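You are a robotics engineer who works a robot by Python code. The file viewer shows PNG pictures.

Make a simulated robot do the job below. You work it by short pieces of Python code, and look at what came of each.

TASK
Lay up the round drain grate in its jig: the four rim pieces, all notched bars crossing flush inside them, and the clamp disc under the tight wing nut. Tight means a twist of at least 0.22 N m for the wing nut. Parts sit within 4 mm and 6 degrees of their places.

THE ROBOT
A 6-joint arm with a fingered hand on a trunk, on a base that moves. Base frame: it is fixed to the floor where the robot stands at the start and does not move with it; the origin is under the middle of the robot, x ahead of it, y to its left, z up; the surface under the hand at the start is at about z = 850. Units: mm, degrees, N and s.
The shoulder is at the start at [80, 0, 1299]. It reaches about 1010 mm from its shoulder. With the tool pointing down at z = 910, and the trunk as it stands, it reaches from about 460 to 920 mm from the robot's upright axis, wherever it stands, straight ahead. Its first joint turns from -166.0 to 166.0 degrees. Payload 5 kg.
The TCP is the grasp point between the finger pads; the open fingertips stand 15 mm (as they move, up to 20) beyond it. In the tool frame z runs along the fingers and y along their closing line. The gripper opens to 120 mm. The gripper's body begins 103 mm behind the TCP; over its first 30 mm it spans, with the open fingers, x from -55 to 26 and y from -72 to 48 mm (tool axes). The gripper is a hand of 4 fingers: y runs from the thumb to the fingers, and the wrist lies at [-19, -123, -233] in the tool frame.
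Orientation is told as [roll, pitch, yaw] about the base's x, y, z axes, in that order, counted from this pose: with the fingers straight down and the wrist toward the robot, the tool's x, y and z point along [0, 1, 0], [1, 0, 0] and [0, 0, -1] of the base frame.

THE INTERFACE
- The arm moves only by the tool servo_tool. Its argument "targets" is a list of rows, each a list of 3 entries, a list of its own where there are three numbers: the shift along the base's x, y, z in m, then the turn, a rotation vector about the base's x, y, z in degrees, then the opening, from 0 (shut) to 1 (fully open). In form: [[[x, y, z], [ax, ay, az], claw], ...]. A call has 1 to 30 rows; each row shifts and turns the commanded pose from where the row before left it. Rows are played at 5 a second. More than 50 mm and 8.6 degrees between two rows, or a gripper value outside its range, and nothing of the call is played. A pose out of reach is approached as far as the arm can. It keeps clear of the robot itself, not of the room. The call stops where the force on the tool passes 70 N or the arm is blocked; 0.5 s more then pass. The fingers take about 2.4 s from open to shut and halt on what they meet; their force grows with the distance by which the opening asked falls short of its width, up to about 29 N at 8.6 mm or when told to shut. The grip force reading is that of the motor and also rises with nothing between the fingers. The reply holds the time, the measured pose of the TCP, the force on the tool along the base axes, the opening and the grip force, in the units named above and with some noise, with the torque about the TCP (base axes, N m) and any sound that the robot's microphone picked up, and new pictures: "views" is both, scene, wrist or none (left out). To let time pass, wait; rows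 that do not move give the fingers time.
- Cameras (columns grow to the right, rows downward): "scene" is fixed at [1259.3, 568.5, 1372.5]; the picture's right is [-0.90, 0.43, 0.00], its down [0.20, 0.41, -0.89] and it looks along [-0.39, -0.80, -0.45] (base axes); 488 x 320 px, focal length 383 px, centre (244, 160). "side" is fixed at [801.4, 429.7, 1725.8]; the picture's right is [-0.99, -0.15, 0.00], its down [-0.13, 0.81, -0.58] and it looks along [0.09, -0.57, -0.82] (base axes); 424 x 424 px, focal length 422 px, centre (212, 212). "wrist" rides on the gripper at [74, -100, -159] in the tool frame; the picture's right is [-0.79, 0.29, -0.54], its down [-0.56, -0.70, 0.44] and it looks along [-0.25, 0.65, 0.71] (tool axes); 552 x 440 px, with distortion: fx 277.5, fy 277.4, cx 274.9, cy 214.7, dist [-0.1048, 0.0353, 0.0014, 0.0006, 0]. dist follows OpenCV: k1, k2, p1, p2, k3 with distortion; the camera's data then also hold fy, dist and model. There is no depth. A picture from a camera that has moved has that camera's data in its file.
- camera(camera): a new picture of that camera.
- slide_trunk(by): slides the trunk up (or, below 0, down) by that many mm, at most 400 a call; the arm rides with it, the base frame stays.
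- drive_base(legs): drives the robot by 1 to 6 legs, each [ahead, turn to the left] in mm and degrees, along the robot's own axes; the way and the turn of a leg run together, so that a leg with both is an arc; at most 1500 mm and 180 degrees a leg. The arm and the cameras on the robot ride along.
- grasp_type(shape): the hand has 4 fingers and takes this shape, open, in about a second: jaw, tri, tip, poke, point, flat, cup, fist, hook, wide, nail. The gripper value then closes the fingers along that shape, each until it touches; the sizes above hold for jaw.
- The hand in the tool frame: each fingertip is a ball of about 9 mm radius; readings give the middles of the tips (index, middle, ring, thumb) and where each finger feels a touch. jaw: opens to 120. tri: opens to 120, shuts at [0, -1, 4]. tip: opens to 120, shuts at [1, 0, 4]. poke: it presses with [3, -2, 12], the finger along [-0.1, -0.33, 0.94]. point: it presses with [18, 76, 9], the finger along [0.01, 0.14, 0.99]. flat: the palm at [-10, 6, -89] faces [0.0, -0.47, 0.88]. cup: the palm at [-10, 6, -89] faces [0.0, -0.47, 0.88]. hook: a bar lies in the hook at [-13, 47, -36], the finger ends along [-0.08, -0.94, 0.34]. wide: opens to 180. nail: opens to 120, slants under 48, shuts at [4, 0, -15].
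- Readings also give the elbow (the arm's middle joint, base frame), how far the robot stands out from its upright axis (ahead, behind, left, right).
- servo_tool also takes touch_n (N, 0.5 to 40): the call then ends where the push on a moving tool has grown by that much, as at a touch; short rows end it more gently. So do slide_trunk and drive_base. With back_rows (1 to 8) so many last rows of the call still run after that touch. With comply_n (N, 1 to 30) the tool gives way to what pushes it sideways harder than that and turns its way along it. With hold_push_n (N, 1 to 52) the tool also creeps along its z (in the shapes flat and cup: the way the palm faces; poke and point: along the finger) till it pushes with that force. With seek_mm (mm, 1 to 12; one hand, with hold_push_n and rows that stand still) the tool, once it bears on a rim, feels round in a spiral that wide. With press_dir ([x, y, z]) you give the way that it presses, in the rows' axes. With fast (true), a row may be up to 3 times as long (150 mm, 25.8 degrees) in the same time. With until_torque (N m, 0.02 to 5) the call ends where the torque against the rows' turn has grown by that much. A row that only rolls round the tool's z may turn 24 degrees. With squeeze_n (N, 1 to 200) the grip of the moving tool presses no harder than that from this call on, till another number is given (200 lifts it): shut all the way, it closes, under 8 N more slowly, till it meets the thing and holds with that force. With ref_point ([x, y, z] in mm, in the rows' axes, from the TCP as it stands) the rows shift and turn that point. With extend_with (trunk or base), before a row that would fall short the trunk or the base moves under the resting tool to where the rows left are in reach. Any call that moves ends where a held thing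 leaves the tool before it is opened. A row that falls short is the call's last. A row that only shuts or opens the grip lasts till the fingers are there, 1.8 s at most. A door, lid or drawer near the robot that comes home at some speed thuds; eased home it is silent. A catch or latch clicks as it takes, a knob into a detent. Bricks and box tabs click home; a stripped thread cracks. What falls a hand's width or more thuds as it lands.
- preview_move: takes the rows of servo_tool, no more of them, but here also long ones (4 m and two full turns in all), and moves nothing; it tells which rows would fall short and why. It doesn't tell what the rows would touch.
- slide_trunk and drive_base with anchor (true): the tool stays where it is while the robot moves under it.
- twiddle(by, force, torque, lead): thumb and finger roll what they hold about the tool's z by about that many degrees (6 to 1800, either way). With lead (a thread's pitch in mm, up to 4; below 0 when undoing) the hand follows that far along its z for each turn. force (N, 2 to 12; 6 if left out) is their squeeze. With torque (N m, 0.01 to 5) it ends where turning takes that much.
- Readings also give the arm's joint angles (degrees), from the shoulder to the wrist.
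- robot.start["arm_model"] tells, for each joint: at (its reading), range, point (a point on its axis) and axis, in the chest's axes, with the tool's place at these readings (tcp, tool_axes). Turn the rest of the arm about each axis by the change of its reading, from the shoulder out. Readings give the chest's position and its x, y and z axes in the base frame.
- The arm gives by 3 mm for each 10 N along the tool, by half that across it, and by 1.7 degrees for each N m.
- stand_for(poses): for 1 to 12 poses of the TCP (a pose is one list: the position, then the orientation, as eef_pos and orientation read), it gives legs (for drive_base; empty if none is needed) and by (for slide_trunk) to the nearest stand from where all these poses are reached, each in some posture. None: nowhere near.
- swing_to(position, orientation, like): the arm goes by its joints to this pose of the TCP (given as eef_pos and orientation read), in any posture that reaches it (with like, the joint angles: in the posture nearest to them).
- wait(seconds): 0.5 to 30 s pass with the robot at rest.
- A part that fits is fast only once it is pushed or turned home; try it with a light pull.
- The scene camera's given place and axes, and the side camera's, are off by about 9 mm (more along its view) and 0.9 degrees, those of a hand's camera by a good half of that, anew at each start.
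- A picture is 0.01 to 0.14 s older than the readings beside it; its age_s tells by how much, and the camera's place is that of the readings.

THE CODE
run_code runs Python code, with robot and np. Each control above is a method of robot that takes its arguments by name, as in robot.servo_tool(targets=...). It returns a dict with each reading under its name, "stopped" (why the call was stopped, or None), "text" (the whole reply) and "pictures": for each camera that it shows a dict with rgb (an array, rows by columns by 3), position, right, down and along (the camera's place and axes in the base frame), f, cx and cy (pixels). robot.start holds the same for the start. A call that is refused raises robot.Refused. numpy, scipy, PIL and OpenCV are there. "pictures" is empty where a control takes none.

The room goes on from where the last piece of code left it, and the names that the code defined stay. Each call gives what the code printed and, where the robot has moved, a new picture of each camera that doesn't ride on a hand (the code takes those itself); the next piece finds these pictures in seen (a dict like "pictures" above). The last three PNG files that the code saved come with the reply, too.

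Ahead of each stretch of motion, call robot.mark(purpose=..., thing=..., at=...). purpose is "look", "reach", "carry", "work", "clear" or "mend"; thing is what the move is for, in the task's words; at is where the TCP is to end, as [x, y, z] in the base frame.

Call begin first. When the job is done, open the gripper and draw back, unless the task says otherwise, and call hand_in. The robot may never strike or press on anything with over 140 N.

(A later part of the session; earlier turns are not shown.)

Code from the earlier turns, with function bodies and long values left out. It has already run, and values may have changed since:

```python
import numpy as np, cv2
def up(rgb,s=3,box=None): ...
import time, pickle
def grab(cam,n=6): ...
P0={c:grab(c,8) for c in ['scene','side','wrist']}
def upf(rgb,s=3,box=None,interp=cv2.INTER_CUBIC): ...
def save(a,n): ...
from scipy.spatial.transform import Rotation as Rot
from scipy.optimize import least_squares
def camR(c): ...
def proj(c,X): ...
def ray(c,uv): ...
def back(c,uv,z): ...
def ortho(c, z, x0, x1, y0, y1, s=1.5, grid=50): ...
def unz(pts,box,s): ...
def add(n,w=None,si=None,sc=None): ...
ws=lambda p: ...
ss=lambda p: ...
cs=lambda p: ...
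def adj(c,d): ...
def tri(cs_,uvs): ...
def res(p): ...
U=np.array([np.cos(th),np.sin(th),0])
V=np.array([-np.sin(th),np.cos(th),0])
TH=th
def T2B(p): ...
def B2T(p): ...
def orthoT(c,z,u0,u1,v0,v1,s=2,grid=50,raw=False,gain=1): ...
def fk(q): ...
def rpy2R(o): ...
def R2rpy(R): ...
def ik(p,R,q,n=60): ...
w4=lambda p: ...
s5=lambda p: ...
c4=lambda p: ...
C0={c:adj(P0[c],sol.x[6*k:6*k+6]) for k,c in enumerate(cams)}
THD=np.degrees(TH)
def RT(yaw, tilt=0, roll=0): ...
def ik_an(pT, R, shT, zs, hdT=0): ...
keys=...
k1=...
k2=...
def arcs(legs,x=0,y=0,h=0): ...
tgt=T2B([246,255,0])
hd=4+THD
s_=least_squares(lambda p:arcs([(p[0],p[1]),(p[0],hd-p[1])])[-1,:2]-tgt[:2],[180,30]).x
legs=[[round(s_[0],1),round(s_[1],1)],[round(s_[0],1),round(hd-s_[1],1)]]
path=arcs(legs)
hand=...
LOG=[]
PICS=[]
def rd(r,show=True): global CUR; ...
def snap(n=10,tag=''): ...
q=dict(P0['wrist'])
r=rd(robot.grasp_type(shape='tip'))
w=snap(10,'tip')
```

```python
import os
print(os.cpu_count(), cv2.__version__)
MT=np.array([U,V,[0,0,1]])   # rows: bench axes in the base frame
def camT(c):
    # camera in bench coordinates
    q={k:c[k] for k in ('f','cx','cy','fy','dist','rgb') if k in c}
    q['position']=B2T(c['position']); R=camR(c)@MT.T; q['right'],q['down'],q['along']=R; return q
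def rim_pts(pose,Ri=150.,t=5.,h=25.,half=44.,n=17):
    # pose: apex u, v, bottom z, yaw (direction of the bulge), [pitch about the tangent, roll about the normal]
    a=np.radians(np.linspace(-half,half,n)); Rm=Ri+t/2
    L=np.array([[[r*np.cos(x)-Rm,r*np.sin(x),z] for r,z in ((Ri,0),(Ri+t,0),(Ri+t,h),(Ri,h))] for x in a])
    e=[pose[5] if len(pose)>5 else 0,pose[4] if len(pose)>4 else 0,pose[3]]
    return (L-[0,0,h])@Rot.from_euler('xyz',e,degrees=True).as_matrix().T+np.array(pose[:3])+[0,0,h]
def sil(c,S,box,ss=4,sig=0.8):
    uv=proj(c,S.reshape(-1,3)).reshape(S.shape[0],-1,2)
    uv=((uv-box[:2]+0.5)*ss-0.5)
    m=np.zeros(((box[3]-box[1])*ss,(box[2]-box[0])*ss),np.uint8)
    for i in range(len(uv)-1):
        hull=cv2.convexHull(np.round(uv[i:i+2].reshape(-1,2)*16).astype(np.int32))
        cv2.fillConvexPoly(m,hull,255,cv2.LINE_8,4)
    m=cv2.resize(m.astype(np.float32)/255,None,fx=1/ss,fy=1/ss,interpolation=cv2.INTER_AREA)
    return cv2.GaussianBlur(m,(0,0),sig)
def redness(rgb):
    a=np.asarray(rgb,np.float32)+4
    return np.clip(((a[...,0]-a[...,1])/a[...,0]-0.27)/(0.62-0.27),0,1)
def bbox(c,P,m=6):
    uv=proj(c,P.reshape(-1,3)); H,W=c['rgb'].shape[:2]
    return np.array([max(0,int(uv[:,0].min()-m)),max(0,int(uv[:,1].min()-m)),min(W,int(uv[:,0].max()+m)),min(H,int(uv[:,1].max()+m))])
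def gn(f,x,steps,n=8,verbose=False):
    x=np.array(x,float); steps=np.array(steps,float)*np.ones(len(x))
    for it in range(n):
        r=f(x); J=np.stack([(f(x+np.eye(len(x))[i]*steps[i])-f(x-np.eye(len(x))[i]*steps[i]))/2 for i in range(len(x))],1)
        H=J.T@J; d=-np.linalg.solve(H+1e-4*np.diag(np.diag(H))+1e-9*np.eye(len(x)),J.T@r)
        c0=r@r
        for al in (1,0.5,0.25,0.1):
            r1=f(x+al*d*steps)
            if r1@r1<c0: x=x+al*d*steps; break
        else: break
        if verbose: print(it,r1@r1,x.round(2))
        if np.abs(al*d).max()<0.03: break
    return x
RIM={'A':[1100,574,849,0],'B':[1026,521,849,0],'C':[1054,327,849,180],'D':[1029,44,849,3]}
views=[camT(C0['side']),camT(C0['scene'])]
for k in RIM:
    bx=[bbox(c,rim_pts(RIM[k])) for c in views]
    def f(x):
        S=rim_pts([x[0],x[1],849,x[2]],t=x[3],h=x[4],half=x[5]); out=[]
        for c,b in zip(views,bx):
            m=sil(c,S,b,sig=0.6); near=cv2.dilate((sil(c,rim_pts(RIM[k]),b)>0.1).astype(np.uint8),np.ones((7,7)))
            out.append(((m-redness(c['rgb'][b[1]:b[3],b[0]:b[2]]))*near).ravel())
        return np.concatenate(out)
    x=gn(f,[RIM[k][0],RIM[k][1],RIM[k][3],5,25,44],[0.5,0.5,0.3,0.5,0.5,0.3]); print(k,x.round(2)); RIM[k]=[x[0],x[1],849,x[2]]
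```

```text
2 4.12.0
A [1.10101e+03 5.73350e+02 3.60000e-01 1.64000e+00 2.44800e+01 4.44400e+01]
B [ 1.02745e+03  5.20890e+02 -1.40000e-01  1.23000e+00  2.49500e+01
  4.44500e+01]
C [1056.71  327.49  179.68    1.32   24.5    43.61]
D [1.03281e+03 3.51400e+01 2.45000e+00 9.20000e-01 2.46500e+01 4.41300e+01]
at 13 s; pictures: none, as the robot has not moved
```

```python
from scipy.interpolate import PchipInterpolator
# a pose is [u,v,z,yaw,tilt,roll,claw] in the bench frame
def pose_R(p): return RT(p[3],p[4],p[5])
def R2pose(R):
    # inverse of RT
    M=(rpy2R([0,0,THD]).T@R); e=Rot.from_matrix(M).as_euler('ZXY',degrees=True)
    return np.array([-e[0],-e[1],e[2]])
assert np.allclose(R2pose(RT(70,10,-15)),[70,10,-15])
def meas(r=None):
    r=r or CUR
    return np.r_[B2T(r['eef_pos']),R2pose(rpy2R(r['orientation']))]
CMD=np.r_[meas(),1.0]
def plan(wps,v=42.,w=7.5,start=None,ease=(True,True),dc=0.085,nmin=2):
    P=np.array([CMD if start is None else start]+[list(x) for x in wps],float)
    seg=np.array([max(np.linalg.norm(b[:3]-a[:3])/v,np.degrees(Rot.from_matrix(pose_R(b)@pose_R(a).T).magnitude())/w,abs(b[6]-a[6])/dc,1e-3) for a,b in zip(P[:-1],P[1:])])
    s=np.r_[0,np.cumsum(seg)]
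    if len(P)>2: 
        f=PchipInterpolator(s,P,axis=0)
    else: f=lambda x:P[0]+np.outer(x/s[-1],P[1]-P[0])
    ss=np.linspace(0,s[-1],400); Q=f(ss)
    Rs=Rot.from_matrix(np.array([pose_R(q) for q in Q]))
    ds=np.max([np.linalg.norm(np.diff(Q[:,:3],axis=0),axis=1)/v,np.degrees((Rs[1:]*Rs[:-1].inv()).magnitude())/w,np.abs(np.diff(Q[:,6]))/dc,np.full(399,1e-7)],0)
    S=np.r_[0,np.cumsum(ds)]; L=S[-1]
    n=max(nmin,int(np.ceil(L)))
    while True:
        wt=np.ones(n)
        for i,a in enumerate((0.3,0.65)):
            if ease[0] and i<n: wt[i]=min(wt[i],a)
        for i,a in enumerate((0.2,0.45,0.75)):
            if ease[1] and i<n: wt[-1-i]=min(wt[-1-i],a)
        if wt.sum()>=L: break
        n+=1
    t=np.cumsum(wt)/wt.sum()*L
    return f(np.interp(t,S,ss))
def rows_of(Q,start=None):
    a=np.array(CMD if start is None else start,float); rows=[]
    for b in Q:
        rows.append([(T2B(b[:3]-a[:3])/1000).tolist(),np.degrees(Rot.from_matrix(pose_R(b)@pose_R(a).T).as_rotvec()).tolist(),float(np.clip(b[6],0,1))]); a=b
    return rows
def check(Q,zs=None):
    # my arm model along the rows: least elbow bend, worst wrist bend, lowest elbow
    Rc=np.array(CUR['chest axes']).T; pc=np.array(CUR['chest position'],float).copy()
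    if zs: pc[2]=zs
    q=np.array(CUR['joint angles'],float); out=[]
    for b in Q:
        q,e,pts=ik(Rc.T@(T2B(b[:3])-pc),Rc.T@pose_R(b),q,30); out.append((q[3],q[5],pts[2,2]+pc[2],e,q[4],q[6]))
    o=np.array(out); return 'n %d q4min %.0f q6min %.0f elbow %.0f err %.1f q5 %.0f..%.0f q7 %.0f..%.0f'%(len(Q),o[:,0].min(),o[:,1].min(),o[:,2].min(),o[:,3].max(),o[:,4].min(),o[:,4].max(),o[:,5].min(),o[:,5].max())
def play(Q,show=True,**kw):
    global CMD
    Q=np.array(Q,float)
    for i in range(0,len(Q),30):
        part=Q[i:i+30]
        r=robot.servo_tool(targets=rows_of(part),**kw); rd(r,False)
        if r['stopped'] or 'hold_push_n' in kw or 'comply_n' in kw:
            CMD=np.r_[meas(),part[-1][6]]
            if r['stopped']: break
        else: CMD=part[-1].copy()
    if show:
        extra=[l for l in r['text'].split('\n') if not any(l.startswith(k) for k in ('clock','eef_pos','orientation','contact_force','moment','finger_gap','finger_force','shape','fingertips','joint','elbow','trunk','robot x','stands','chest','stops so far'))]
        print('t %.1f'%r['clock'],'pose',meas().round(2).tolist(),'err',(meas()-Q[-1][:6]).round(2).tolist(),'F',B2T(r['contact_force']).round(1).tolist(),'M',B2T(r['moment']).round(2).tolist(),'gap',r['finger_gap'],'ff',r['finger_force'],'tips',r['fingertips'][0],r['fingertips'][3],extra)
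    return r
def mark(purpose,thing,p): robot.mark(purpose=purpose,thing=thing,at=T2B(np.array(p[:3],float)).round(1).tolist())
print(CMD)
D=RIM['D']
Q=plan([[D[0]-15,D[1]+35,1000,D[3],0,0,0.4],[D[0],D[1],915,D[3],0,0,0.28]])
print(check(Q)); print(robot.preview_move(targets=rows_of(Q))['text'])
```

```text
[9.22610990e+02 2.60245808e+02 1.21930000e+03 1.81533779e+01
 1.00000000e-01 1.00000000e-01 1.00000000e+00]
n 13 q4min 39 q6min -114 elbow 1155 err 0.0 q5 13..18 q7 -30..-14
every row is in reach
fingertips at the last pose, as now bent (base frame): [[932.0, -586.0, 912.0], [865.0, -557.0, 971.0], [850.0, -574.0, 982.0], [815.0, -513.0, 914.0]]
at 15 s; pictures: scene, side
```

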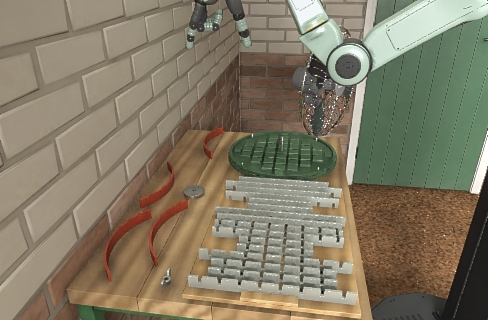

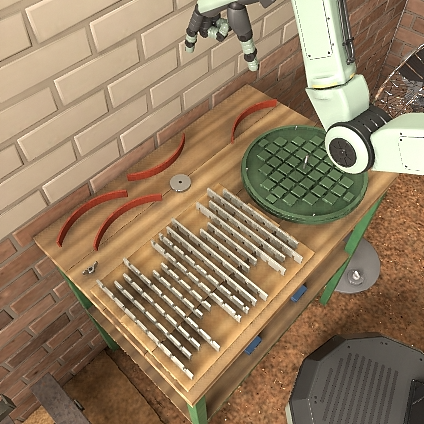

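```python
P1={c:grab(c,6) for c in ['scene','side']}
mark('reach','rim piece',[D[0],D[1],871])
r=play(Q); print(r['text'])
w=snap(10,'aboveD')
save(upf(w['rgb'],2.5),'a.png')
s1=grab('side',4); s2=grab('scene',4)
save(upf(s1['rgb'],8,(200,20,340,160)),'b.png'); save(upf(s2['rgb'],8,(170,40,320,180)),'c.png')
```

```text
t 21.3 pose [1031.74, 35.44, 917.3, 2.25, -0.0, 0.1] err [-1.07, 0.3, 2.3, -0.19, -0.0, 0.1] F [0.3, -0.6, 0.5] M [-0.01, 0.0, 0.01] gap 30.6 ff 0.1 tips [1.9, 17.1, 2.9] [0.8, -18.9, 2.9] []
clock: 21.3
eef_pos: [873.7, -549.9, 917.3]
orientation: [0.1, 0.0, -31.9]
contact_force: [-0.1, -0.6, 0.5]
moment: [-0.01, 0.01, 0.01]
finger_gap: 30.6
finger_force: 0.1
shape: tip
fingertips: [[1.9, 17.1, 2.9], [-11.1, -5.1, -58.4], [-32.8, -7.6, -66.4], [0.8, -18.9, 2.9]]
joint angles: [40.5, 50.2, 0.0, 39.7, 17.5, -56.9, -30.0]
elbow: [571.5, -215.8, 1188.1]
joints allow a turn about the tool's z of: [70.0, -10.0]
trunk travel left (down, up): [-698.0, 142.0]
robot x, y, heading: [308.5, 85.2, -16.1]
stands out: [775.0, 296.0, 338.0, 520.0]
chest position: [309.7, 85.8, 1418.8]
chest axes: [[0.9607, -0.2775, -0.0001], [0.2775, 0.9607, 0.0002], [0.0001, -0.0002, 1.0]]
stops so far: 1
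at 21 s; pictures: scene, side, a.png, b.png, c.png
```

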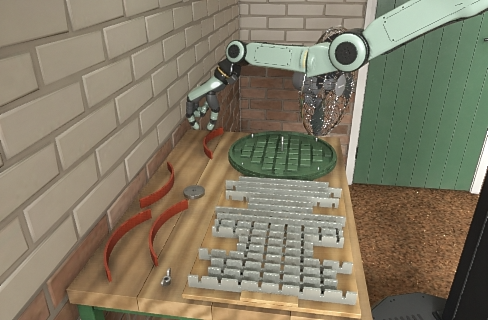

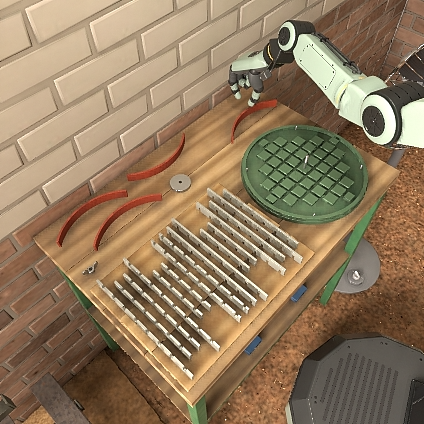

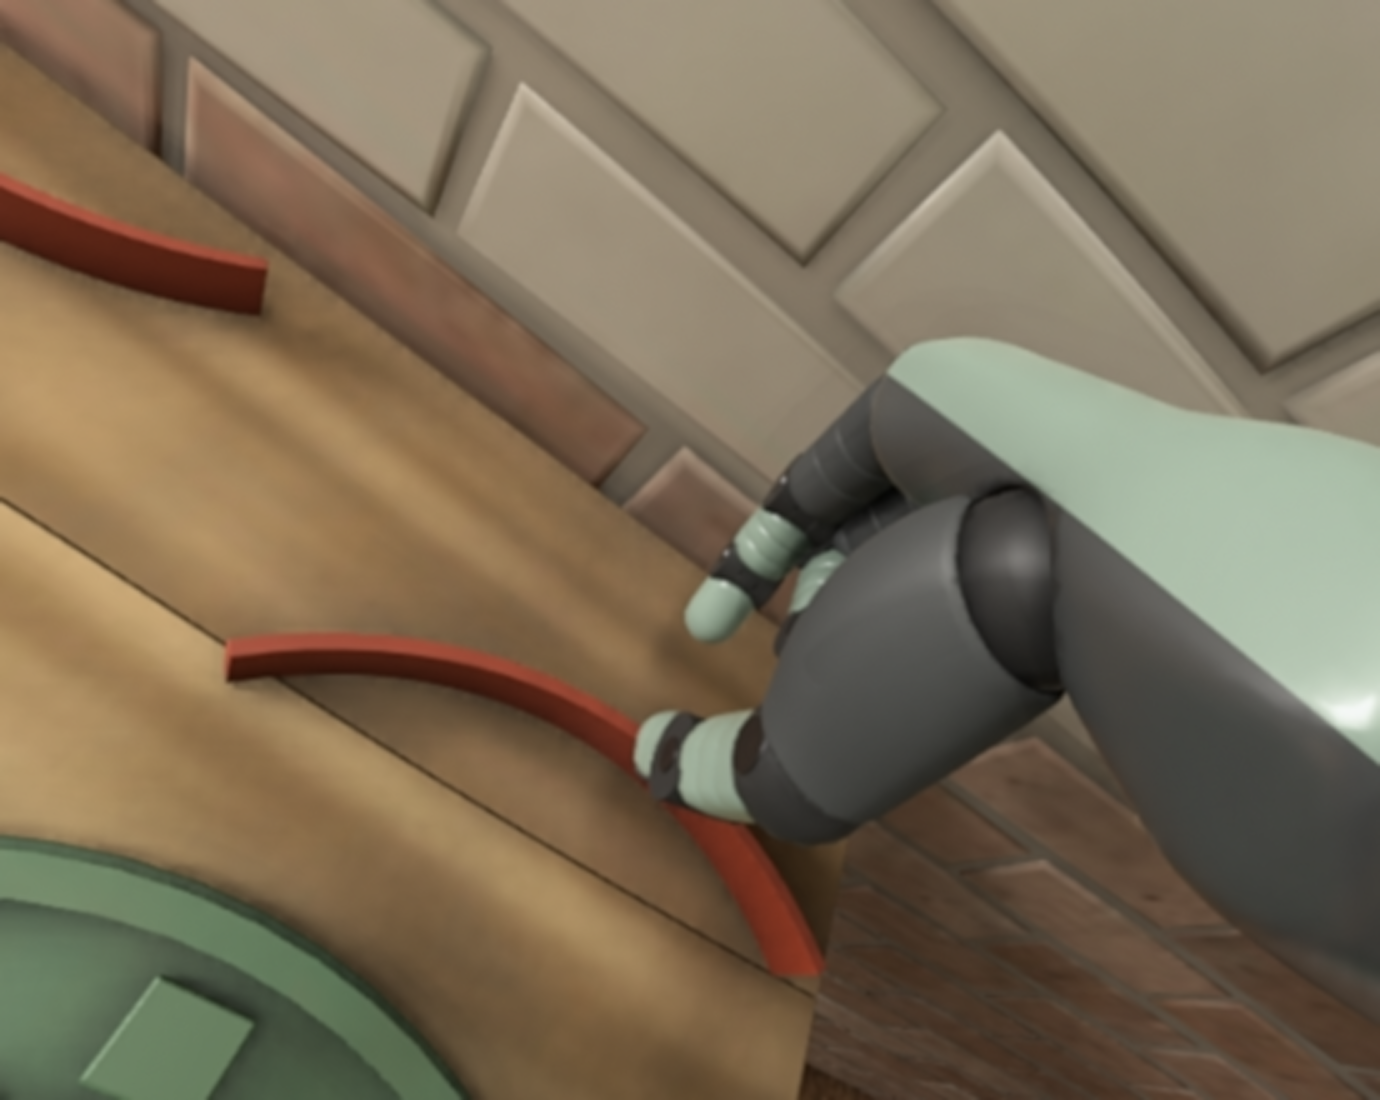

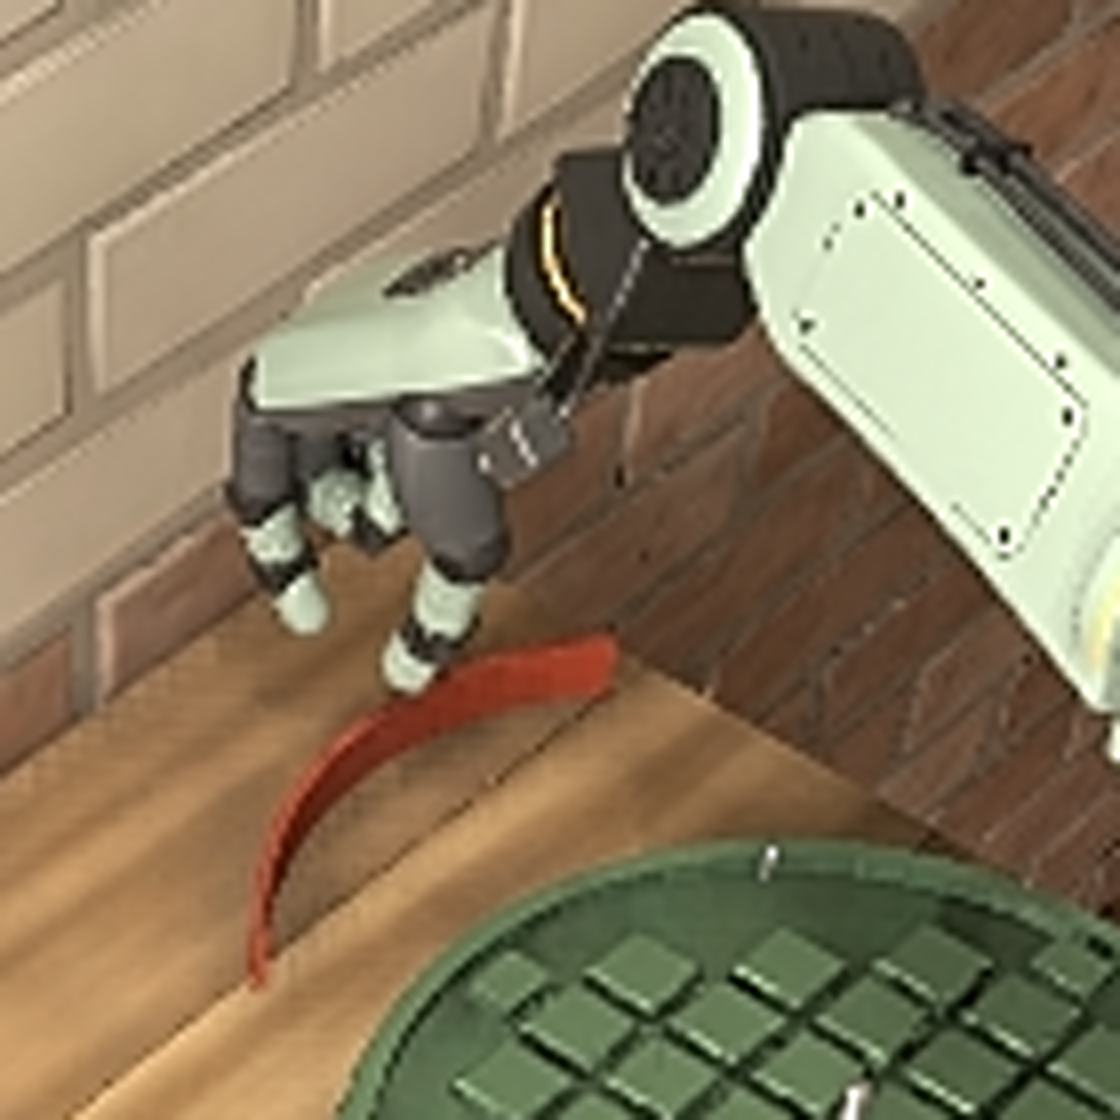

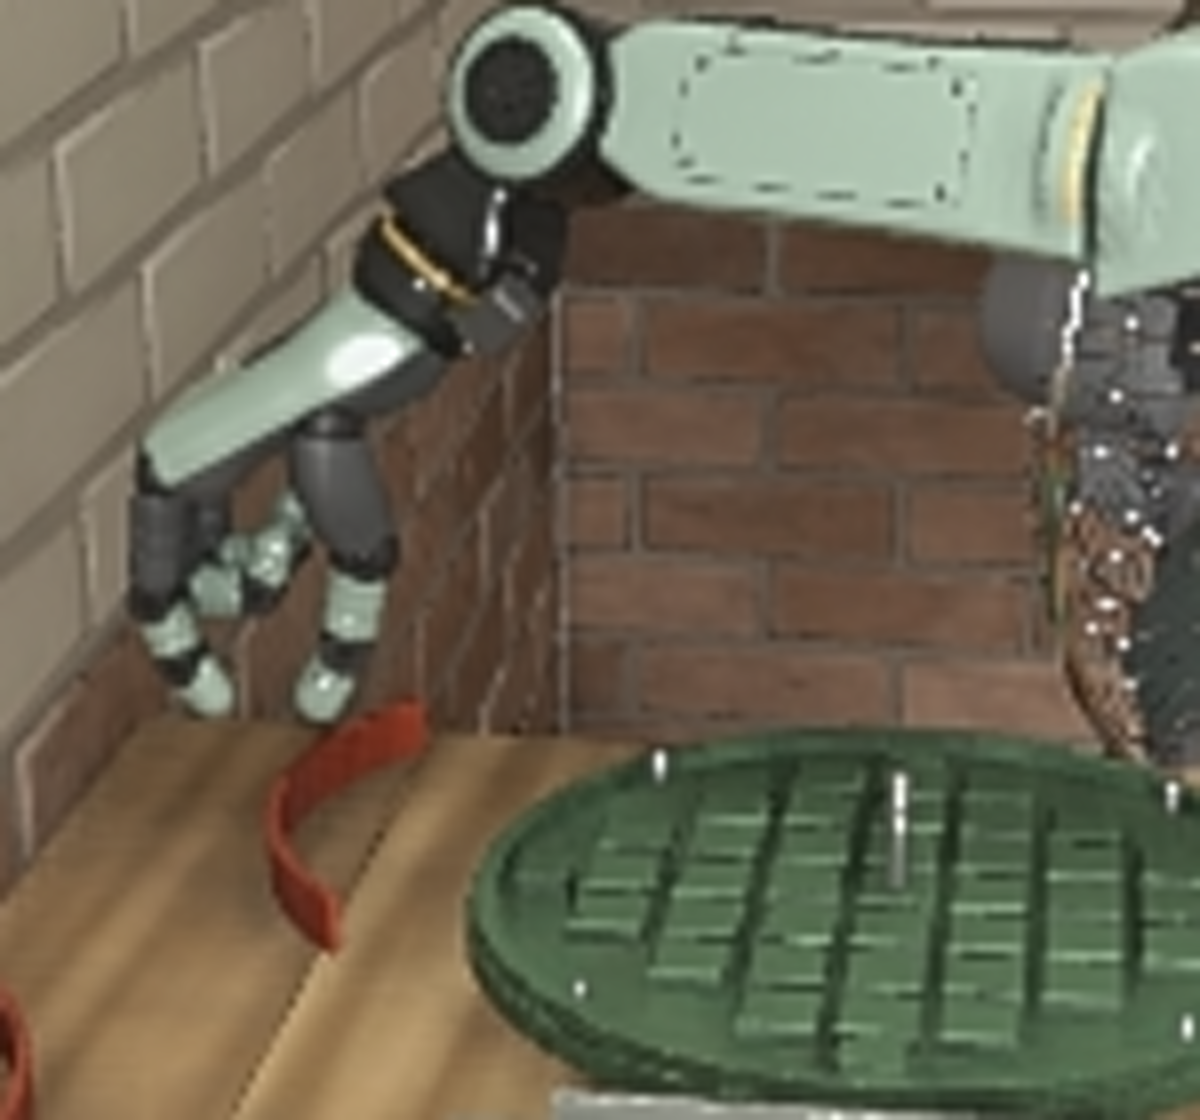

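```python
r=rd(robot.wait(seconds=0.5)); print(r['text'])
w=snap(16,'aboveD2'); print(PICS[-2]['position'],w['position'])
def tool2px(w,P):
    R=rpy2R(w['rpy']); return proj(w,np.asarray(P,float)@R.T+w['eef'])
for q in PICS:
    R=rpy2R(q['rpy']); print(q['tag'],(R.T@(q['position']-q['eef'])).round(2),(R.T@q['along']).round(4),(R.T@q['right']).round(4))
im=upf(w['rgb'],8,(230,180,350,350))
for t in (w['tips'][0],w['tips'][3]):
    uv=tool2px(w,[t])[0]; d=np.linalg.norm(rpy2R(w['rpy'])@t+w['eef']-w['position'])
    cv2.circle(im,tuple(int(x) for x in (uv-[230,180]+0.5)*8),int(9/d*277.5*8),(0,0,255),1)
save(im,'a.png')
save(upf(PICS[2]['rgb'],4,(0,60,340,440)),'b.png')
```

```text
t 21.8 T [1031.8   35.6  917.2] rpy [0.0, 0.0, -31.9] F [-0.6, -0.3, 0.7] M [-0.04, 0.0, 0.01] gap 32.2 ff 0.0 stop None
clock: 21.8
eef_pos: [873.8, -549.8, 917.2]
orientation: [0.0, 0.0, -31.9]
contact_force: [-0.6, -0.3, 0.7]
mean force: [0.42, 0.08, -0.07]
moment: [-0.04, 0.0, 0.01]
finger_gap: 32.2
finger_force: 0.0
shape: tip
fingertips: [[0.3, 26.1, 5.4], [-11.0, -5.0, -54.5], [-33.1, -7.7, -65.1], [0.0, -26.1, 3.7]]
joint angles: [40.5, 50.2, 0.0, 39.9, 17.5, -56.9, -30.0]
elbow: [571.5, -215.8, 1188.1]
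trunk travel left (down, up): [-698.0, 142.0]
robot x, y, heading: [308.5, 85.2, -16.1]
stands out: [777.0, 296.0, 338.0, 519.0]
chest position: [309.7, 85.9, 1418.8]
chest axes: [[0.9607, -0.2775, -0.0001], [0.2775, 0.9607, 0.0002], [0.0, -0.0002, 1.0]]
stops so far: 1
[ 826.7 -435.  1075. ] [ 826.8 -434.7 1074.9]
start [  74.5  -99.8 -159.2] [-0.2517  0.6536  0.7138] [-0.7887  0.289  -0.5426]
up [  73.9 -101.3 -158.3] [-0.2513  0.6526  0.7149] [-0.7899  0.2887 -0.5412]
driven [  74.88 -100.9  -158.95] [-0.2543  0.6506  0.7155] [-0.788   0.2896 -0.5435]
tip [  74.91 -100.81 -158.85] [-0.2543  0.6506  0.7155] [-0.788   0.2896 -0.5434]
aboveD [  72.99 -100.62 -157.57] [-0.2502  0.6532  0.7147] [-0.7895  0.2898 -0.5412]
aboveD2 [  72.88 -100.72 -157.7 ] [-0.2495  0.6536  0.7146] [-0.7901  0.2894 -0.5405]
at 22 s; pictures: scene, side, a.png, b.png
```

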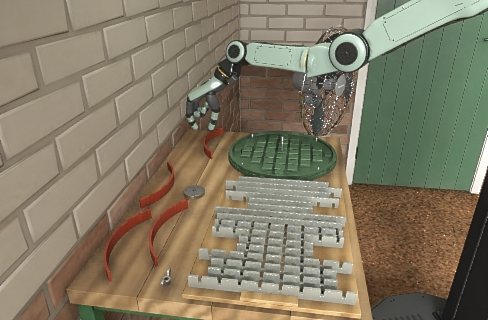

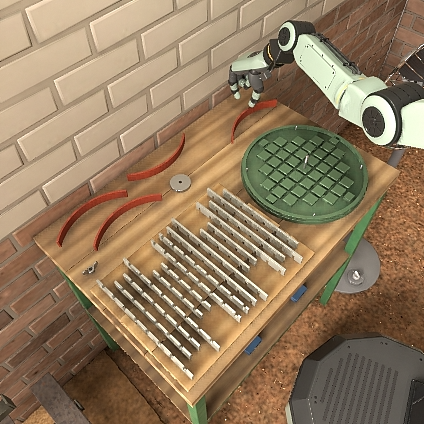

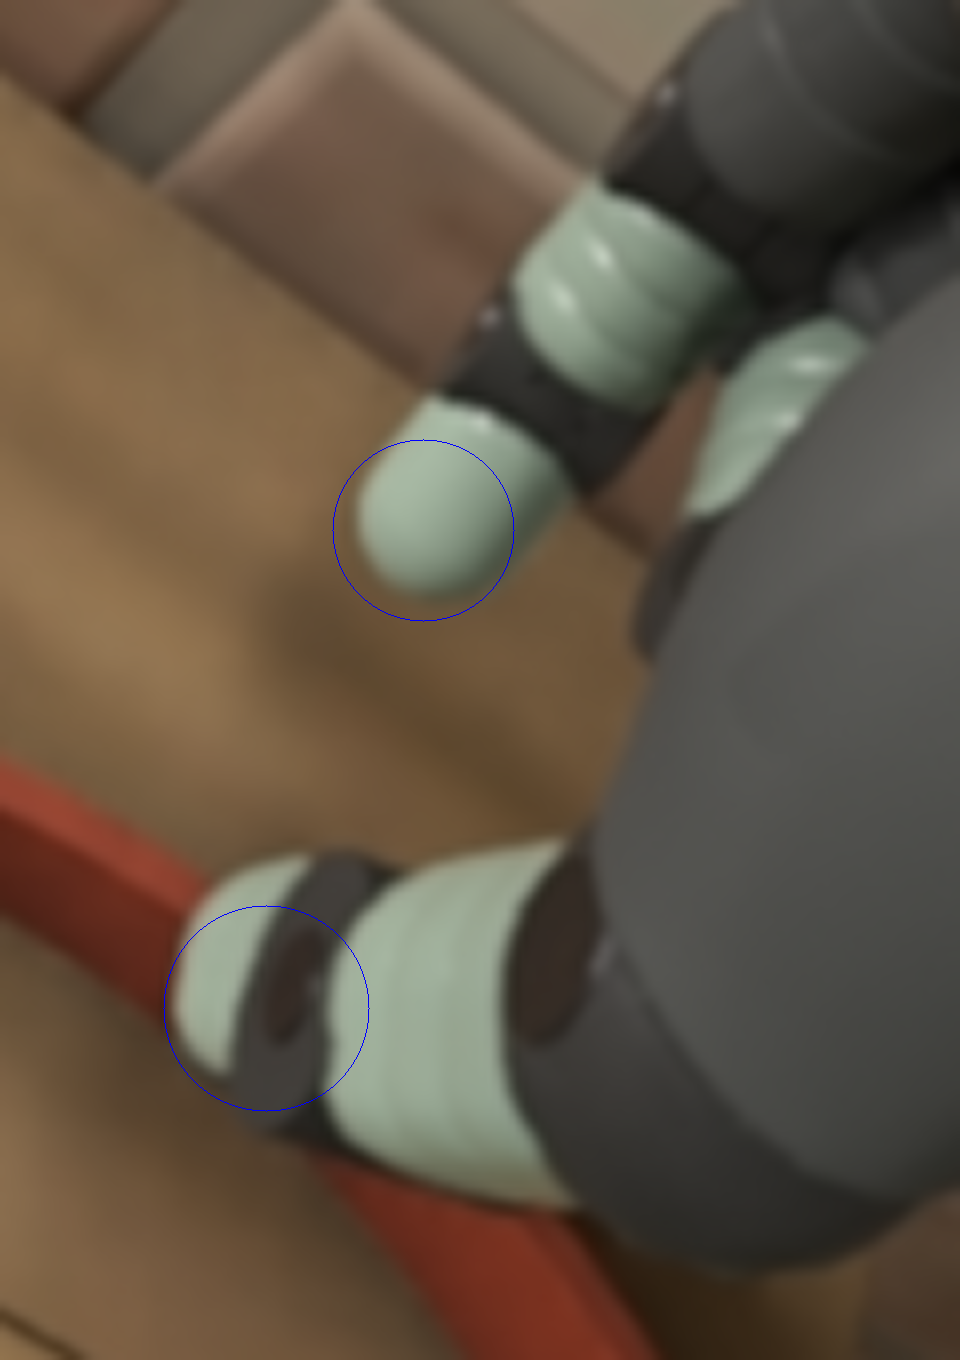

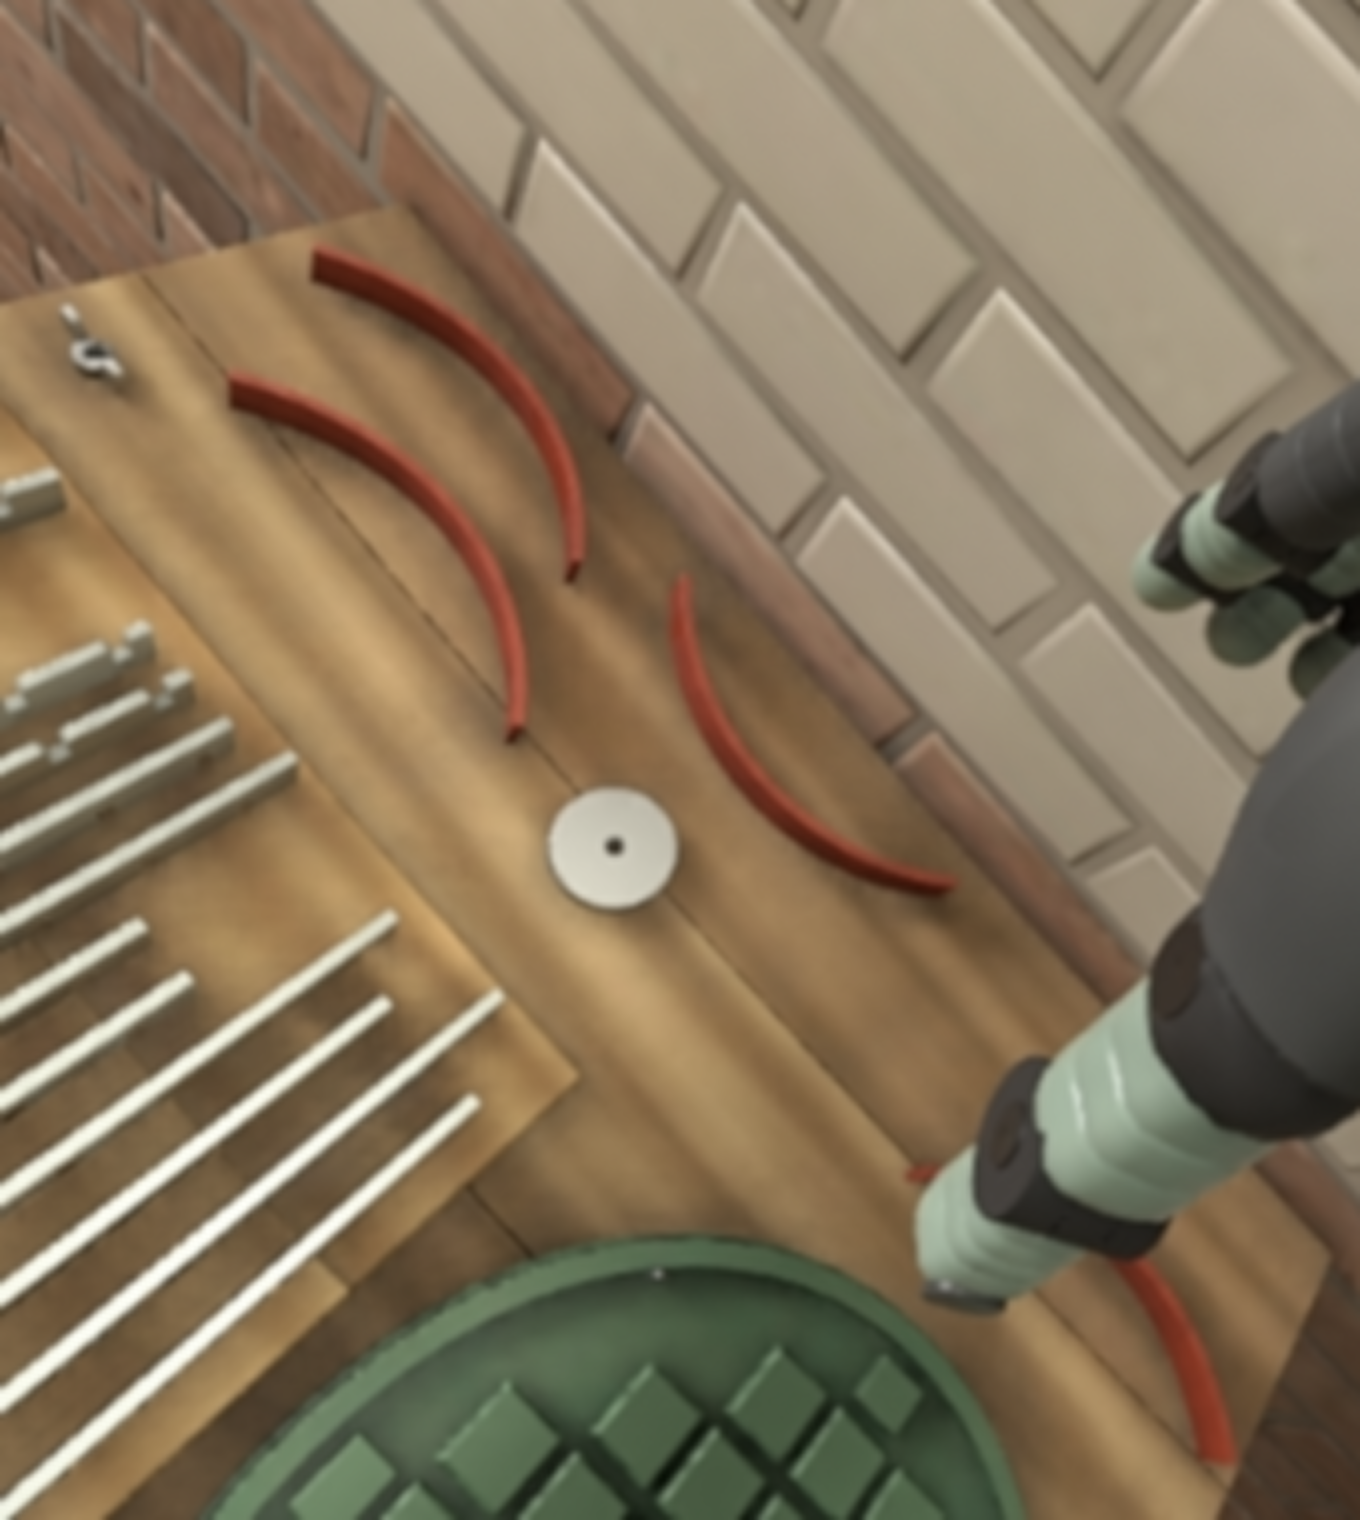

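```python
from scipy.ndimage import map_coordinates
def rigid(pose):
    # pose: x,y,z,yaw,pitch(about y),roll(about x)
    return Rot.from_euler('xyz',[pose[5],pose[4],pose[3]],degrees=True).as_matrix(),np.array(pose[:3],float)
class E:
    # edge samples: point, tangent, the two face normals
    def __init__(s): s.P=[];s.T=[];s.A=[];s.B=[];s.k=[]
    def line(s,a,b,n1,n2,n,k=0,m=0.12):
        a=np.array(a,float);b=np.array(b,float)
        for t in (np.linspace(m,1-m,n) if n>1 else [0.5]):
            s.P.append(a+t*(b-a));s.T.append((b-a)/np.linalg.norm(b-a));s.A.append(n1);s.B.append(n2);s.k.append(k)
    def arc(s,c,r,a0,a1,sgn,nz,n,k=0):
        for a in np.radians(np.linspace(a0,a1,n)):
            d=np.array([np.cos(a),np.sin(a),0]); s.P.append(np.array(c)+r*d); s.T.append([-d[1],d[0],0]); s.A.append([0,0,nz]); s.B.append(sgn*d); s.k.append(k)
    def done(s):
        return dict(P=np.array(s.P,float),T=np.array(s.T,float),A=np.array(s.A,float),B=np.array(s.B,float),k=np.array(s.k))
def xf(e,pose):
    R,t=rigid(pose); return dict(P=e['P']@R.T+t,T=e['T']@R.T,A=e['A']@R.T,B=e['B']@R.T,k=e['k'])
def cat(es): return {k:np.concatenate([e[k] for e in es]) for k in 'P T A B k'.split()}
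from functools import lru_cache
@lru_cache(200)
def rim_edges(Ri=150.,t=5.,h=25.,half=44.,bottom=True):
    # origin: the apex, mid thickness, top; x outward
    e=E(); c=[-(Ri+t/2),0,0]
    e.arc(c,Ri,-half+2,half-2,-1,1,40,0); e.arc(c,Ri+t,-half+2,half-2,1,1,40,1)
    if bottom:
        cb=[c[0],0,-h]; e.arc(cb,Ri,-half+2,half-2,-1,-1,30,2); e.arc(cb,Ri+t,-half+2,half-2,1,-1,30,2)
    for sg in (-1,1):
        a=np.radians(sg*half); d=np.array([np.cos(a),np.sin(a),0]); tn=sg*np.array([-d[1],d[0],0])
        for r,s2 in ((Ri,-1),(Ri+t,1)): e.line(c+r*d,c+r*d-[0,0,h if bottom else h*0.6],tn,s2*d,5,3,0.2)
        e.line(c+Ri*d,c+(Ri+t)*d,tn,[0,0,1],2,3,0.4)
    return e.done()
def rim_boxes(pose,Ri=150.,t=5.,h=25.,half=44.,n=22):
    R,p=rigid(pose); out=[]
    for a in np.radians((np.arange(n)+.5)/n*2*half-half):
        Rz=Rot.from_euler('z',a).as_matrix()
        out.append((R@(Rz@[Ri+t/2,0,0]-[Ri+t/2,0,h/2])+p,R@Rz,[t/2-0.15,Ri*np.radians(half)/n,h/2]))
    return out
def visible(c,e,boxes,eps=0.35,mask=None):
    o=np.asarray(c['position']); D=o-e['P']; L=np.linalg.norm(D,axis=1); D=D/L[:,None]
    fa=(D*e['A']).sum(1); fb=(D*e['B']).sum(1)
    ok=(np.maximum(fa,fb)>0.08)
    Y=(e['P']-o)@camR(c).T; ok&=(Y[:,2]>20)&(np.hypot(Y[:,0],Y[:,1])<1.6*Y[:,2])
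    uv=proj(c,e['P']); H,W=c['rgb'].shape[:2]
    ok&=(uv[:,0]>5)&(uv[:,0]<W-6)&(uv[:,1]>5)&(uv[:,1]<H-6)
    if mask is not None: ok&=~mask[np.clip(uv[:,1].round().astype(int),0,H-1),np.clip(uv[:,0].round().astype(int),0,W-1)]
    idx=np.where(ok)[0]
    P=e['P'][idx]+eps*(e['A'][idx]+e['B'][idx]); Dd=D[idx]; hit=np.zeros(len(idx),bool)
    for ctr,R,hs in boxes:
        p=(P-ctr)@R; d=Dd@R; d=np.where(np.abs(d)<1e-9,1e-9,d)
        t1=(-np.array(hs)-p)/d; t2=(np.array(hs)-p)/d
        tn=np.minimum(t1,t2).max(1); tf=np.maximum(t1,t2).min(1); hit|=(tf>np.maximum(tn,0))
    ok[idx[hit]]=False
    return ok,np.minimum(fa,fb)
def search(c,e,ok,rng=2.5,thr=2.5,tang=1.5):
    if 'lin' not in c: c['lin']=np.asarray(c['rgb'],np.float32)
    idx=np.where(ok)[0]
    uv=proj(c,e['P'][idx]); tv=proj(c,e['P'][idx]+e['T'][idx])-uv; tl=np.linalg.norm(tv,axis=1); tv/=tl[:,None]; nv=np.stack([-tv[:,1],tv[:,0]],1)
    s=np.arange(-rng-0.5,rng+0.51,0.25); ts=np.array([-tang,-tang/2,0,tang/2,tang])
    G=uv[:,None,None,:]+s[None,:,None,None]*nv[:,None,None,:]+ts[None,None,:,None]*tv[:,None,None,:]
    n=len(idx)
    if n==0: return idx,uv,nv,np.zeros(0)
    prof=cv2.remap(c['lin'],G[...,0].reshape(n,-1).astype(np.float32),G[...,1].reshape(n,-1).astype(np.float32),cv2.INTER_CUBIC).reshape(n,len(s),len(ts),3).mean(2)
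    g=np.linalg.norm(prof[:,4:]-prof[:,:-4],axis=2); sc=s[2:-2]
    pk=(g[:,1:-1]>=g[:,:-2])&(g[:,1:-1]>g[:,2:])
    score=np.where(pk,g[:,1:-1]*np.exp(-0.5*(sc[1:-1]/(0.7*rng))**2),0); j=score.argmax(1)+1; ar=np.arange(n)
    good=(score.max(1)>0)&(g[ar,j]>thr)&(tl>0.15)
    den=g[ar,j-1]-2*g[ar,j]+g[ar,j+1]; off=sc[j]+0.25*0.5*(g[ar,j-1]-g[ar,j+1])/np.where(den<-1e-6,den,-1e-6)
    q=uv+off[:,None]*nv
    return idx[good],q[good],nv[good],g[ar,j][good]
def fit(build,x0,steps,prior=None,rngs=(3,2,1.5,1.5),sig=0.4,thr=4,info=False):
    # build(x, geo) -> list of (camera, edges, boxes or None, mask)
    x=np.array(x0,float); xp=x.copy(); steps=np.ones(len(x))*steps
    for rng in rngs:
        M=[]
        for c,e,bx,mask in build(x,True):
            ok,_=visible(c,e,bx,mask=mask); M.append(search(c,e,ok,rng,thr))
        def f(x):
            return np.concatenate([((proj(c,e['P'][m[0]])-m[1])*m[2]).sum(1) for (c,e,_,_),m in zip(build(x,False),M)])
        r=f(x); J=np.stack([(f(x+np.eye(len(x))[i]*steps[i])-r)/steps[i] for i in range(len(x))],1)
        W0=np.zeros(len(x)) if prior is None else 1/np.array(prior,float)**2
        d=np.zeros(len(x))
        for it in range(8):
            rr=r+J@d; cs_=max(sig,rng/3); wt=1/(1+(rr/cs_)**2)/1.0**2
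            H=(J*wt[:,None]).T@J+np.diag(W0+1e-6); d=-np.linalg.solve(H,(J*wt[:,None]).T@r+W0*(x-xp))
        x=x+d
    rr=f(x)
    st=dict(n=len(rr),med=float(np.median(np.abs(rr))),sd=np.sqrt(np.diag(np.linalg.inv(H)))*0.5,res=rr,M=M)
    return x,st
def overlay(c,e,boxes,box=None,s=4,mask=None,gain=1.0,col=(0,255,255)):
    H,W=c['rgb'].shape[:2]; box=box or (0,0,W,H)
    im=np.ascontiguousarray(upf(np.asarray(c['rgb'])*gain,s,box)); ok,_=visible(c,e,boxes,mask=mask)
    for p in (proj(c,e['P'][ok])-box[:2]+0.5)*s-0.5: cv2.circle(im,(int(round(p[0]*8)),int(round(p[1]*8))),8,col,-1,cv2.LINE_AA,3)
    return im
def polymask(*polys):
    m=np.zeros((440,552),np.uint8)
    for p in polys: cv2.fillPoly(m,[np.array(p,np.int32)],1)
    return m>0
HAND=polymask([(552,170),(470,158),(400,130),(360,130),(305,185),(268,238),(268,256),(290,262),(302,262),(298,278),(262,278),(246,300),(256,326),(320,343),(350,336),(425,284),(455,340),(500,388),(552,412)])
def mount(w,d):
    # wrist camera in bench coordinates, with a mount correction given in the camera's own axes
    c=camT(w); R=camR(c); c['position']=c['position']+R.T@np.array(d[:3]); R=Rot.from_rotvec(np.radians(d[3:6])).as_matrix()@R
    c['right'],c['down'],c['along']=R; return c
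Rw=camR(P0['wrist']); MNT=np.r_[Rw@(C0['wrist']['position']-P0['wrist']['position']),np.degrees(Rot.from_matrix(camR(C0['wrist'])@Rw.T).as_rotvec())]; print(MNT.round(2))
c=mount(PICS[-1],MNT)
pD=[D[0],D[1],873.5,D[3],0,0]
save(overlay(c,xf(rim_edges(),pD),rim_boxes(pD),(70,220,350,410),4.5,HAND),'a.png')
```

```text
[ 0.67  0.42 -2.86  0.01 -0.34  0.31]
at 22 s; pictures: a.png
```

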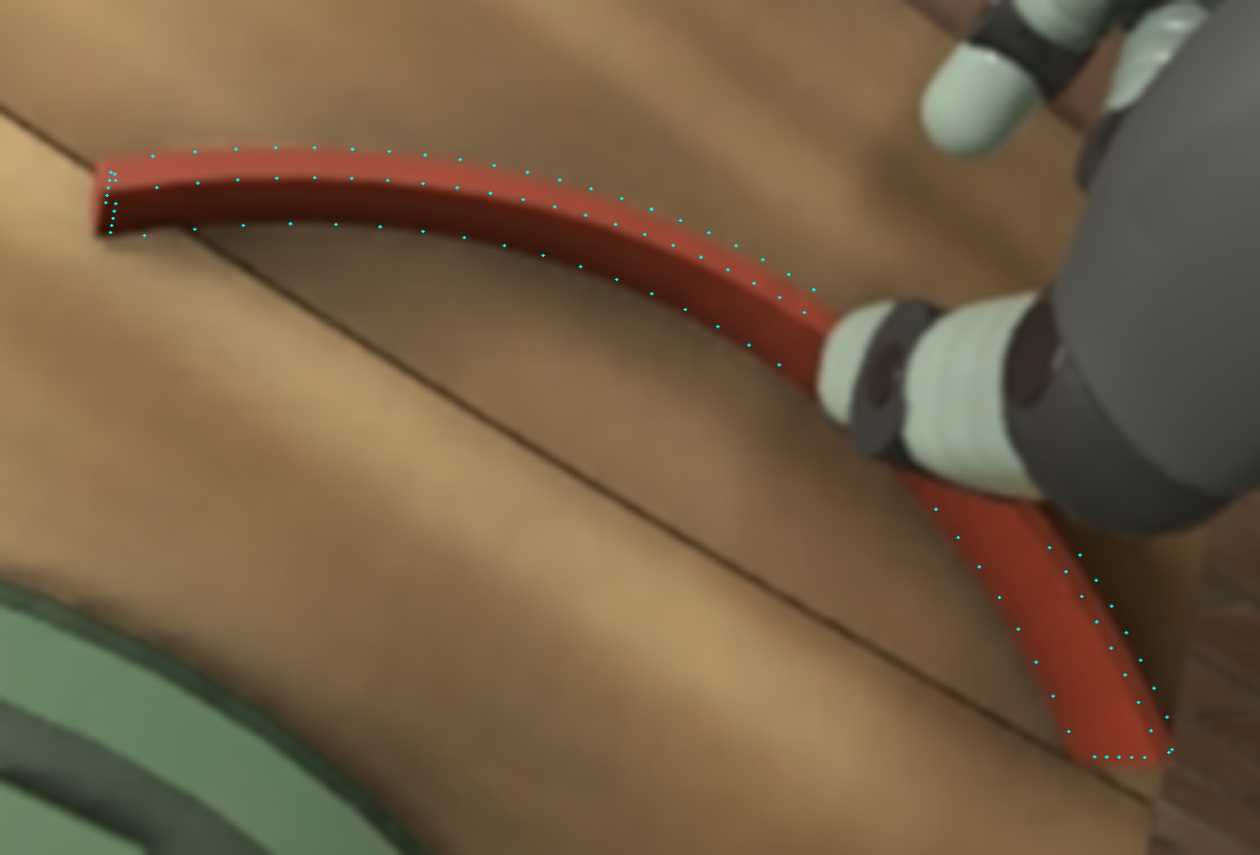

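```python
PIT=36.
BL={0:294.2,1:274.4,2:232.4,3:150.0}; NN={0:8,1:8,2:6,3:4}
KIND=[0,2,2,0,3,3,1,1,1,0,3,3,1,2,0,2]
def teeth(kind,nw,L=None):
    L=L or BL[kind]; xs=(np.arange(NN[kind])-(NN[kind]-1)/2)*PIT
    b=np.r_[-L/2,np.stack([xs-nw/2,xs+nw/2],1).ravel(),L/2].reshape(-1,2); return xs,b,L
ez=np.array([0,0,1.]);ex=np.array([1.,0,0]);ey=np.array([0,1.,0])
@lru_cache(400)
def bar_edges(kind,up,t=6.,h=25.,nw=8.,dL=0.,bottom=False):
    e=E(); xs,b,L=teeth(kind,nw,BL[kind]+dL); nd=h/2
    for s in (-1,1):
        y=s*t/2
        if up:
            for a0,a1 in b:
                if a1-a0>10: e.line([a0+2,y,0],[a1-2,y,0],ez,s*ey,3,0)
            if bottom: e.line([-L/2,y,-h],[L/2,y,-h],-ez,s*ey,int(L/12),2,0.03)
        else:
            e.line([-L/2,y,0],[L/2,y,0],ez,s*ey,int(L/12),0,0.03)
            if bottom:
                for a0,a1 in b:
                    if a1-a0>10: e.line([a0+2,y,-h],[a1-2,y,-h],-ez,s*ey,3,2)
        for q in (-1,1):
            e.line([q*L/2,y,0],[q*L/2,y,-h*(1 if bottom else 0.7)],q*ex,s*ey,5,3,0.15)
            for x in xs:
                z0,z1=(-3,-nd+2) if up else (-nd-2,-h+3)
                e.line([x+q*nw/2,y,z0],[x+q*nw/2,y,z1],-q*ex,s*ey,2,4,0.25)
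    for q in (-1,1):
        e.line([q*L/2,-t/2,0],[q*L/2,t/2,0],q*ex,ez,2,3,0.4)
        if up:
            for x in xs: e.line([x+q*nw/2,-t/2,0],[x+q*nw/2,t/2,0],-q*ex,ez,1,5)
    return e.done()
def bar_boxes(pose,kind,up,t=6.,h=25.,nw=8.):
    R,p=rigid(pose); xs,b,L=teeth(kind,nw); zt,zs=(-h/4,-3*h/4) if up else (-3*h/4,-h/4)
    return [(R@[0,0,zs]+p,R,[L/2,t/2,h/4])]+[(R@[(a0+a1)/2,0,zt]+p,R,[(a1-a0)/2,t/2,h/4]) for a0,a1 in b]
def jig_blocks(bw=29.,so=148.5,sw=24.):
    out=[]
    for i in range(-3,4):
        for j in range(-3,4):
            if abs(i)+abs(j)<=4: out.append((i*PIT,j*PIT,bw/2,bw/2))
    si=4*PIT-bw/2
    for s in (-1,1): out+= [(s*(si+so)/2,0,(so-si)/2,sw/2),(0,s*(si+so)/2,sw/2,(so-si)/2)]
    return out
@lru_cache(200)
def jig_edges(bw=29.,so=148.5,sw=24.,ri=156.,ro=165.,dl=0.):
    # origin: centre, at the blocks' tops
    e=E()
    for x,y,a,b in jig_blocks(bw,so,sw):
        for s in (-1,1):
            e.line([x+s*a,y-b,0],[x+s*a,y+b,0],ez,s*ex,3,0,0.22); e.line([x-a,y+s*b,0],[x+a,y+s*b,0],ez,s*ey,3,1,0.22)
    e.arc([0,0,dl],ri,0,357,-1,1,120,2); e.arc([0,0,dl],ro,0,357,1,1,120,3)
    return e.done()
RACK=[756.6,678.2,884.6,0.]
def rack_pose(i,rk=None,pitch=25.):
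    rk=RACK if rk is None else rk; a=np.radians(rk[3]); s=-pitch*(i-7.5)
    return [rk[0]-np.sin(a)*s,rk[1]-7.5*25+np.cos(a)*s,rk[2],rk[3],0,0]
def dcam(c,d):
    q=dict(c); q['position']=c['position']+np.array(d[:3]); R=camR(c)@Rot.from_rotvec(np.radians(d[3:6])).as_matrix().T
    q['right'],q['down'],q['along']=R; return q
OPENHAND=polymask([(552,170),(470,158),(400,130),(360,130),(305,172),(276,205),(296,230),(312,240),(296,285),(282,302),(222,360),(224,390),(250,394),(335,350),(425,284),(455,340),(500,388),(552,412)])
for q in PICS: q['mask']=OPENHAND
PICS[-1]['mask']=HAND
use=[PICS[0],PICS[1],PICS[2],PICS[-1]]
for q in use: q['lin']=np.asarray(q['rgb'],np.float32)
class Par:
    def __init__(s): s.n={};s.x=[];s.p=[];s.st=[]
    def add(s,n,x,p,st=0.02):
        x=np.atleast_1d(np.array(x,float)); s.n[n]=slice(len(s.x),len(s.x)+len(x)); s.x+=list(x); s.p+=list(np.ones(len(x))*p); s.st+=list(np.ones(len(x))*st)
    def get(s,x): return {k:x[v] for k,v in s.n.items()}
    def show(s,x,st):
        for k,v in s.n.items(): print(k,x[v].round(2),'+-',st['sd'][v].round(2))
        print('n',st['n'],'median px',round(st['med'],3))
pr=Par(); pr.add('mnt',MNT,[4,4,4,.5,.5,.5]); pr.add('jig',[771.2,96.6,871,0],[5,5,5,1]); pr.add('jd',[29,148.5,24,156,165,0],2)
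pr.add('rack',RACK,[5,5,5,1]); pr.add('bd',[5.5,8,0],1.5); pr.add('rz',[874],5); pr.add('rd',[5,25,44.3],1)
for k in 'ABCD': pr.add(k,[RIM[k][0],RIM[k][1],RIM[k][3]],[5,5,2])
for i in range(len(use)): pr.add(f'c{i}',np.zeros(6),[.6,.6,.6,.1,.1,.1])
def scene_model(g,geo):
    es=[xf(jig_edges(*g['jd']),[*g['jig'],0,0])]; bx=[]
    for i in range(16):
        p=rack_pose(i,g['rack']); es.append(xf(bar_edges(KIND[i],i<8,g['bd'][0],25.,g['bd'][1],g['bd'][2]),p))
        if geo: bx+=bar_boxes(p,KIND[i],i<8,g['bd'][0],25.,g['bd'][1])
    for k in 'ABCD':
        p=[g[k][0],g[k][1],g['rz'][0],g[k][2],0,0]; es.append(xf(rim_edges(150.,*g['rd']),p))
        if geo: bx+=rim_boxes(p,150.,*g['rd'])
    return cat(es),bx
def build(x,geo):
    g=pr.get(x); e,bx=scene_model(g,geo)
    return [(dcam(mount(q,g['mnt']),g[f'c{i}']),e,bx,q['mask']) for i,q in enumerate(use)]
t=time.time(); x,st=fit(build,pr.x,pr.st,pr.p,rngs=(3,3,2.5,2,2,1.5,1.5)); print(time.time()-t); pr.show(x,st)
b=build(x,True)
save(overlay(b[0][0],b[0][1],b[0][2],(0,40,400,440),3.3,b[0][3]),'a.png')
save(overlay(b[3][0],b[3][1],b[3][2],(0,60,400,440),3,b[3][3]),'b.png')
```

```text
code16:47: RuntimeWarning: invalid value encountered in cast
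  if mask is not None: ok&=~mask[np.clip(uv[:,1].round().astype(int),0,H-1),np.clip(uv[:,0].round().astype(int),0,W-1)]
3.274618148803711
mnt [-0.75  1.5  -3.03 -0.07 -0.5  -0.01] +- [0.86 0.81 0.99 0.05 0.05 0.05]
jig [ 7.6957e+02  9.6210e+01  8.7064e+02 -3.9000e-01] +- [0.67 0.61 1.18 0.07]
jd [ 28.99 148.12  23.64 155.23 164.52   2.08] +- [0.07 0.13 0.2  0.08 0.09 0.18]
rack [ 7.5722e+02  6.7809e+02  8.8551e+02 -3.0000e-01] +- [0.95 0.62 1.18 0.07]
bd [5.87 6.51 0.33] +- [0.05 0.07 0.1 ]
rz [875.09] +- [1.19]
rd [ 5.09 23.74 43.49] +- [0.07 0.13 0.05]
A [ 1.10002e+03  5.72380e+02 -5.70000e-01] +- [1.06 0.82 0.13]
B [1026.5   519.6    -1.17] +- [1.   0.76 0.12]
C [1055.3   327.97  179.9 ] +- [0.84 0.76 0.14]
D [1028.9    38.35    2.05] +- [0.67 0.72 0.09]
c0 [ 0.1  -0.37 -0.13 -0.01  0.05 -0.03] +- [0.22 0.23 0.19 0.03 0.03 0.03]
c1 [-0.3   0.22 -0.05 -0.04 -0.01  0.03] +- [0.22 0.23 0.2  0.03 0.03 0.03]
c2 [ 0.42 -0.3   0.16  0.01 -0.08 -0.02] +- [0.26 0.24 0.21 0.03 0.03 0.03]
c3 [-0.1   0.44 -0.01  0.03  0.01  0.01] +- [0.27 0.27 0.22 0.04 0.05 0.04]
n 5564 median px 0.164
at 22 s; pictures: a.png, b.png
```

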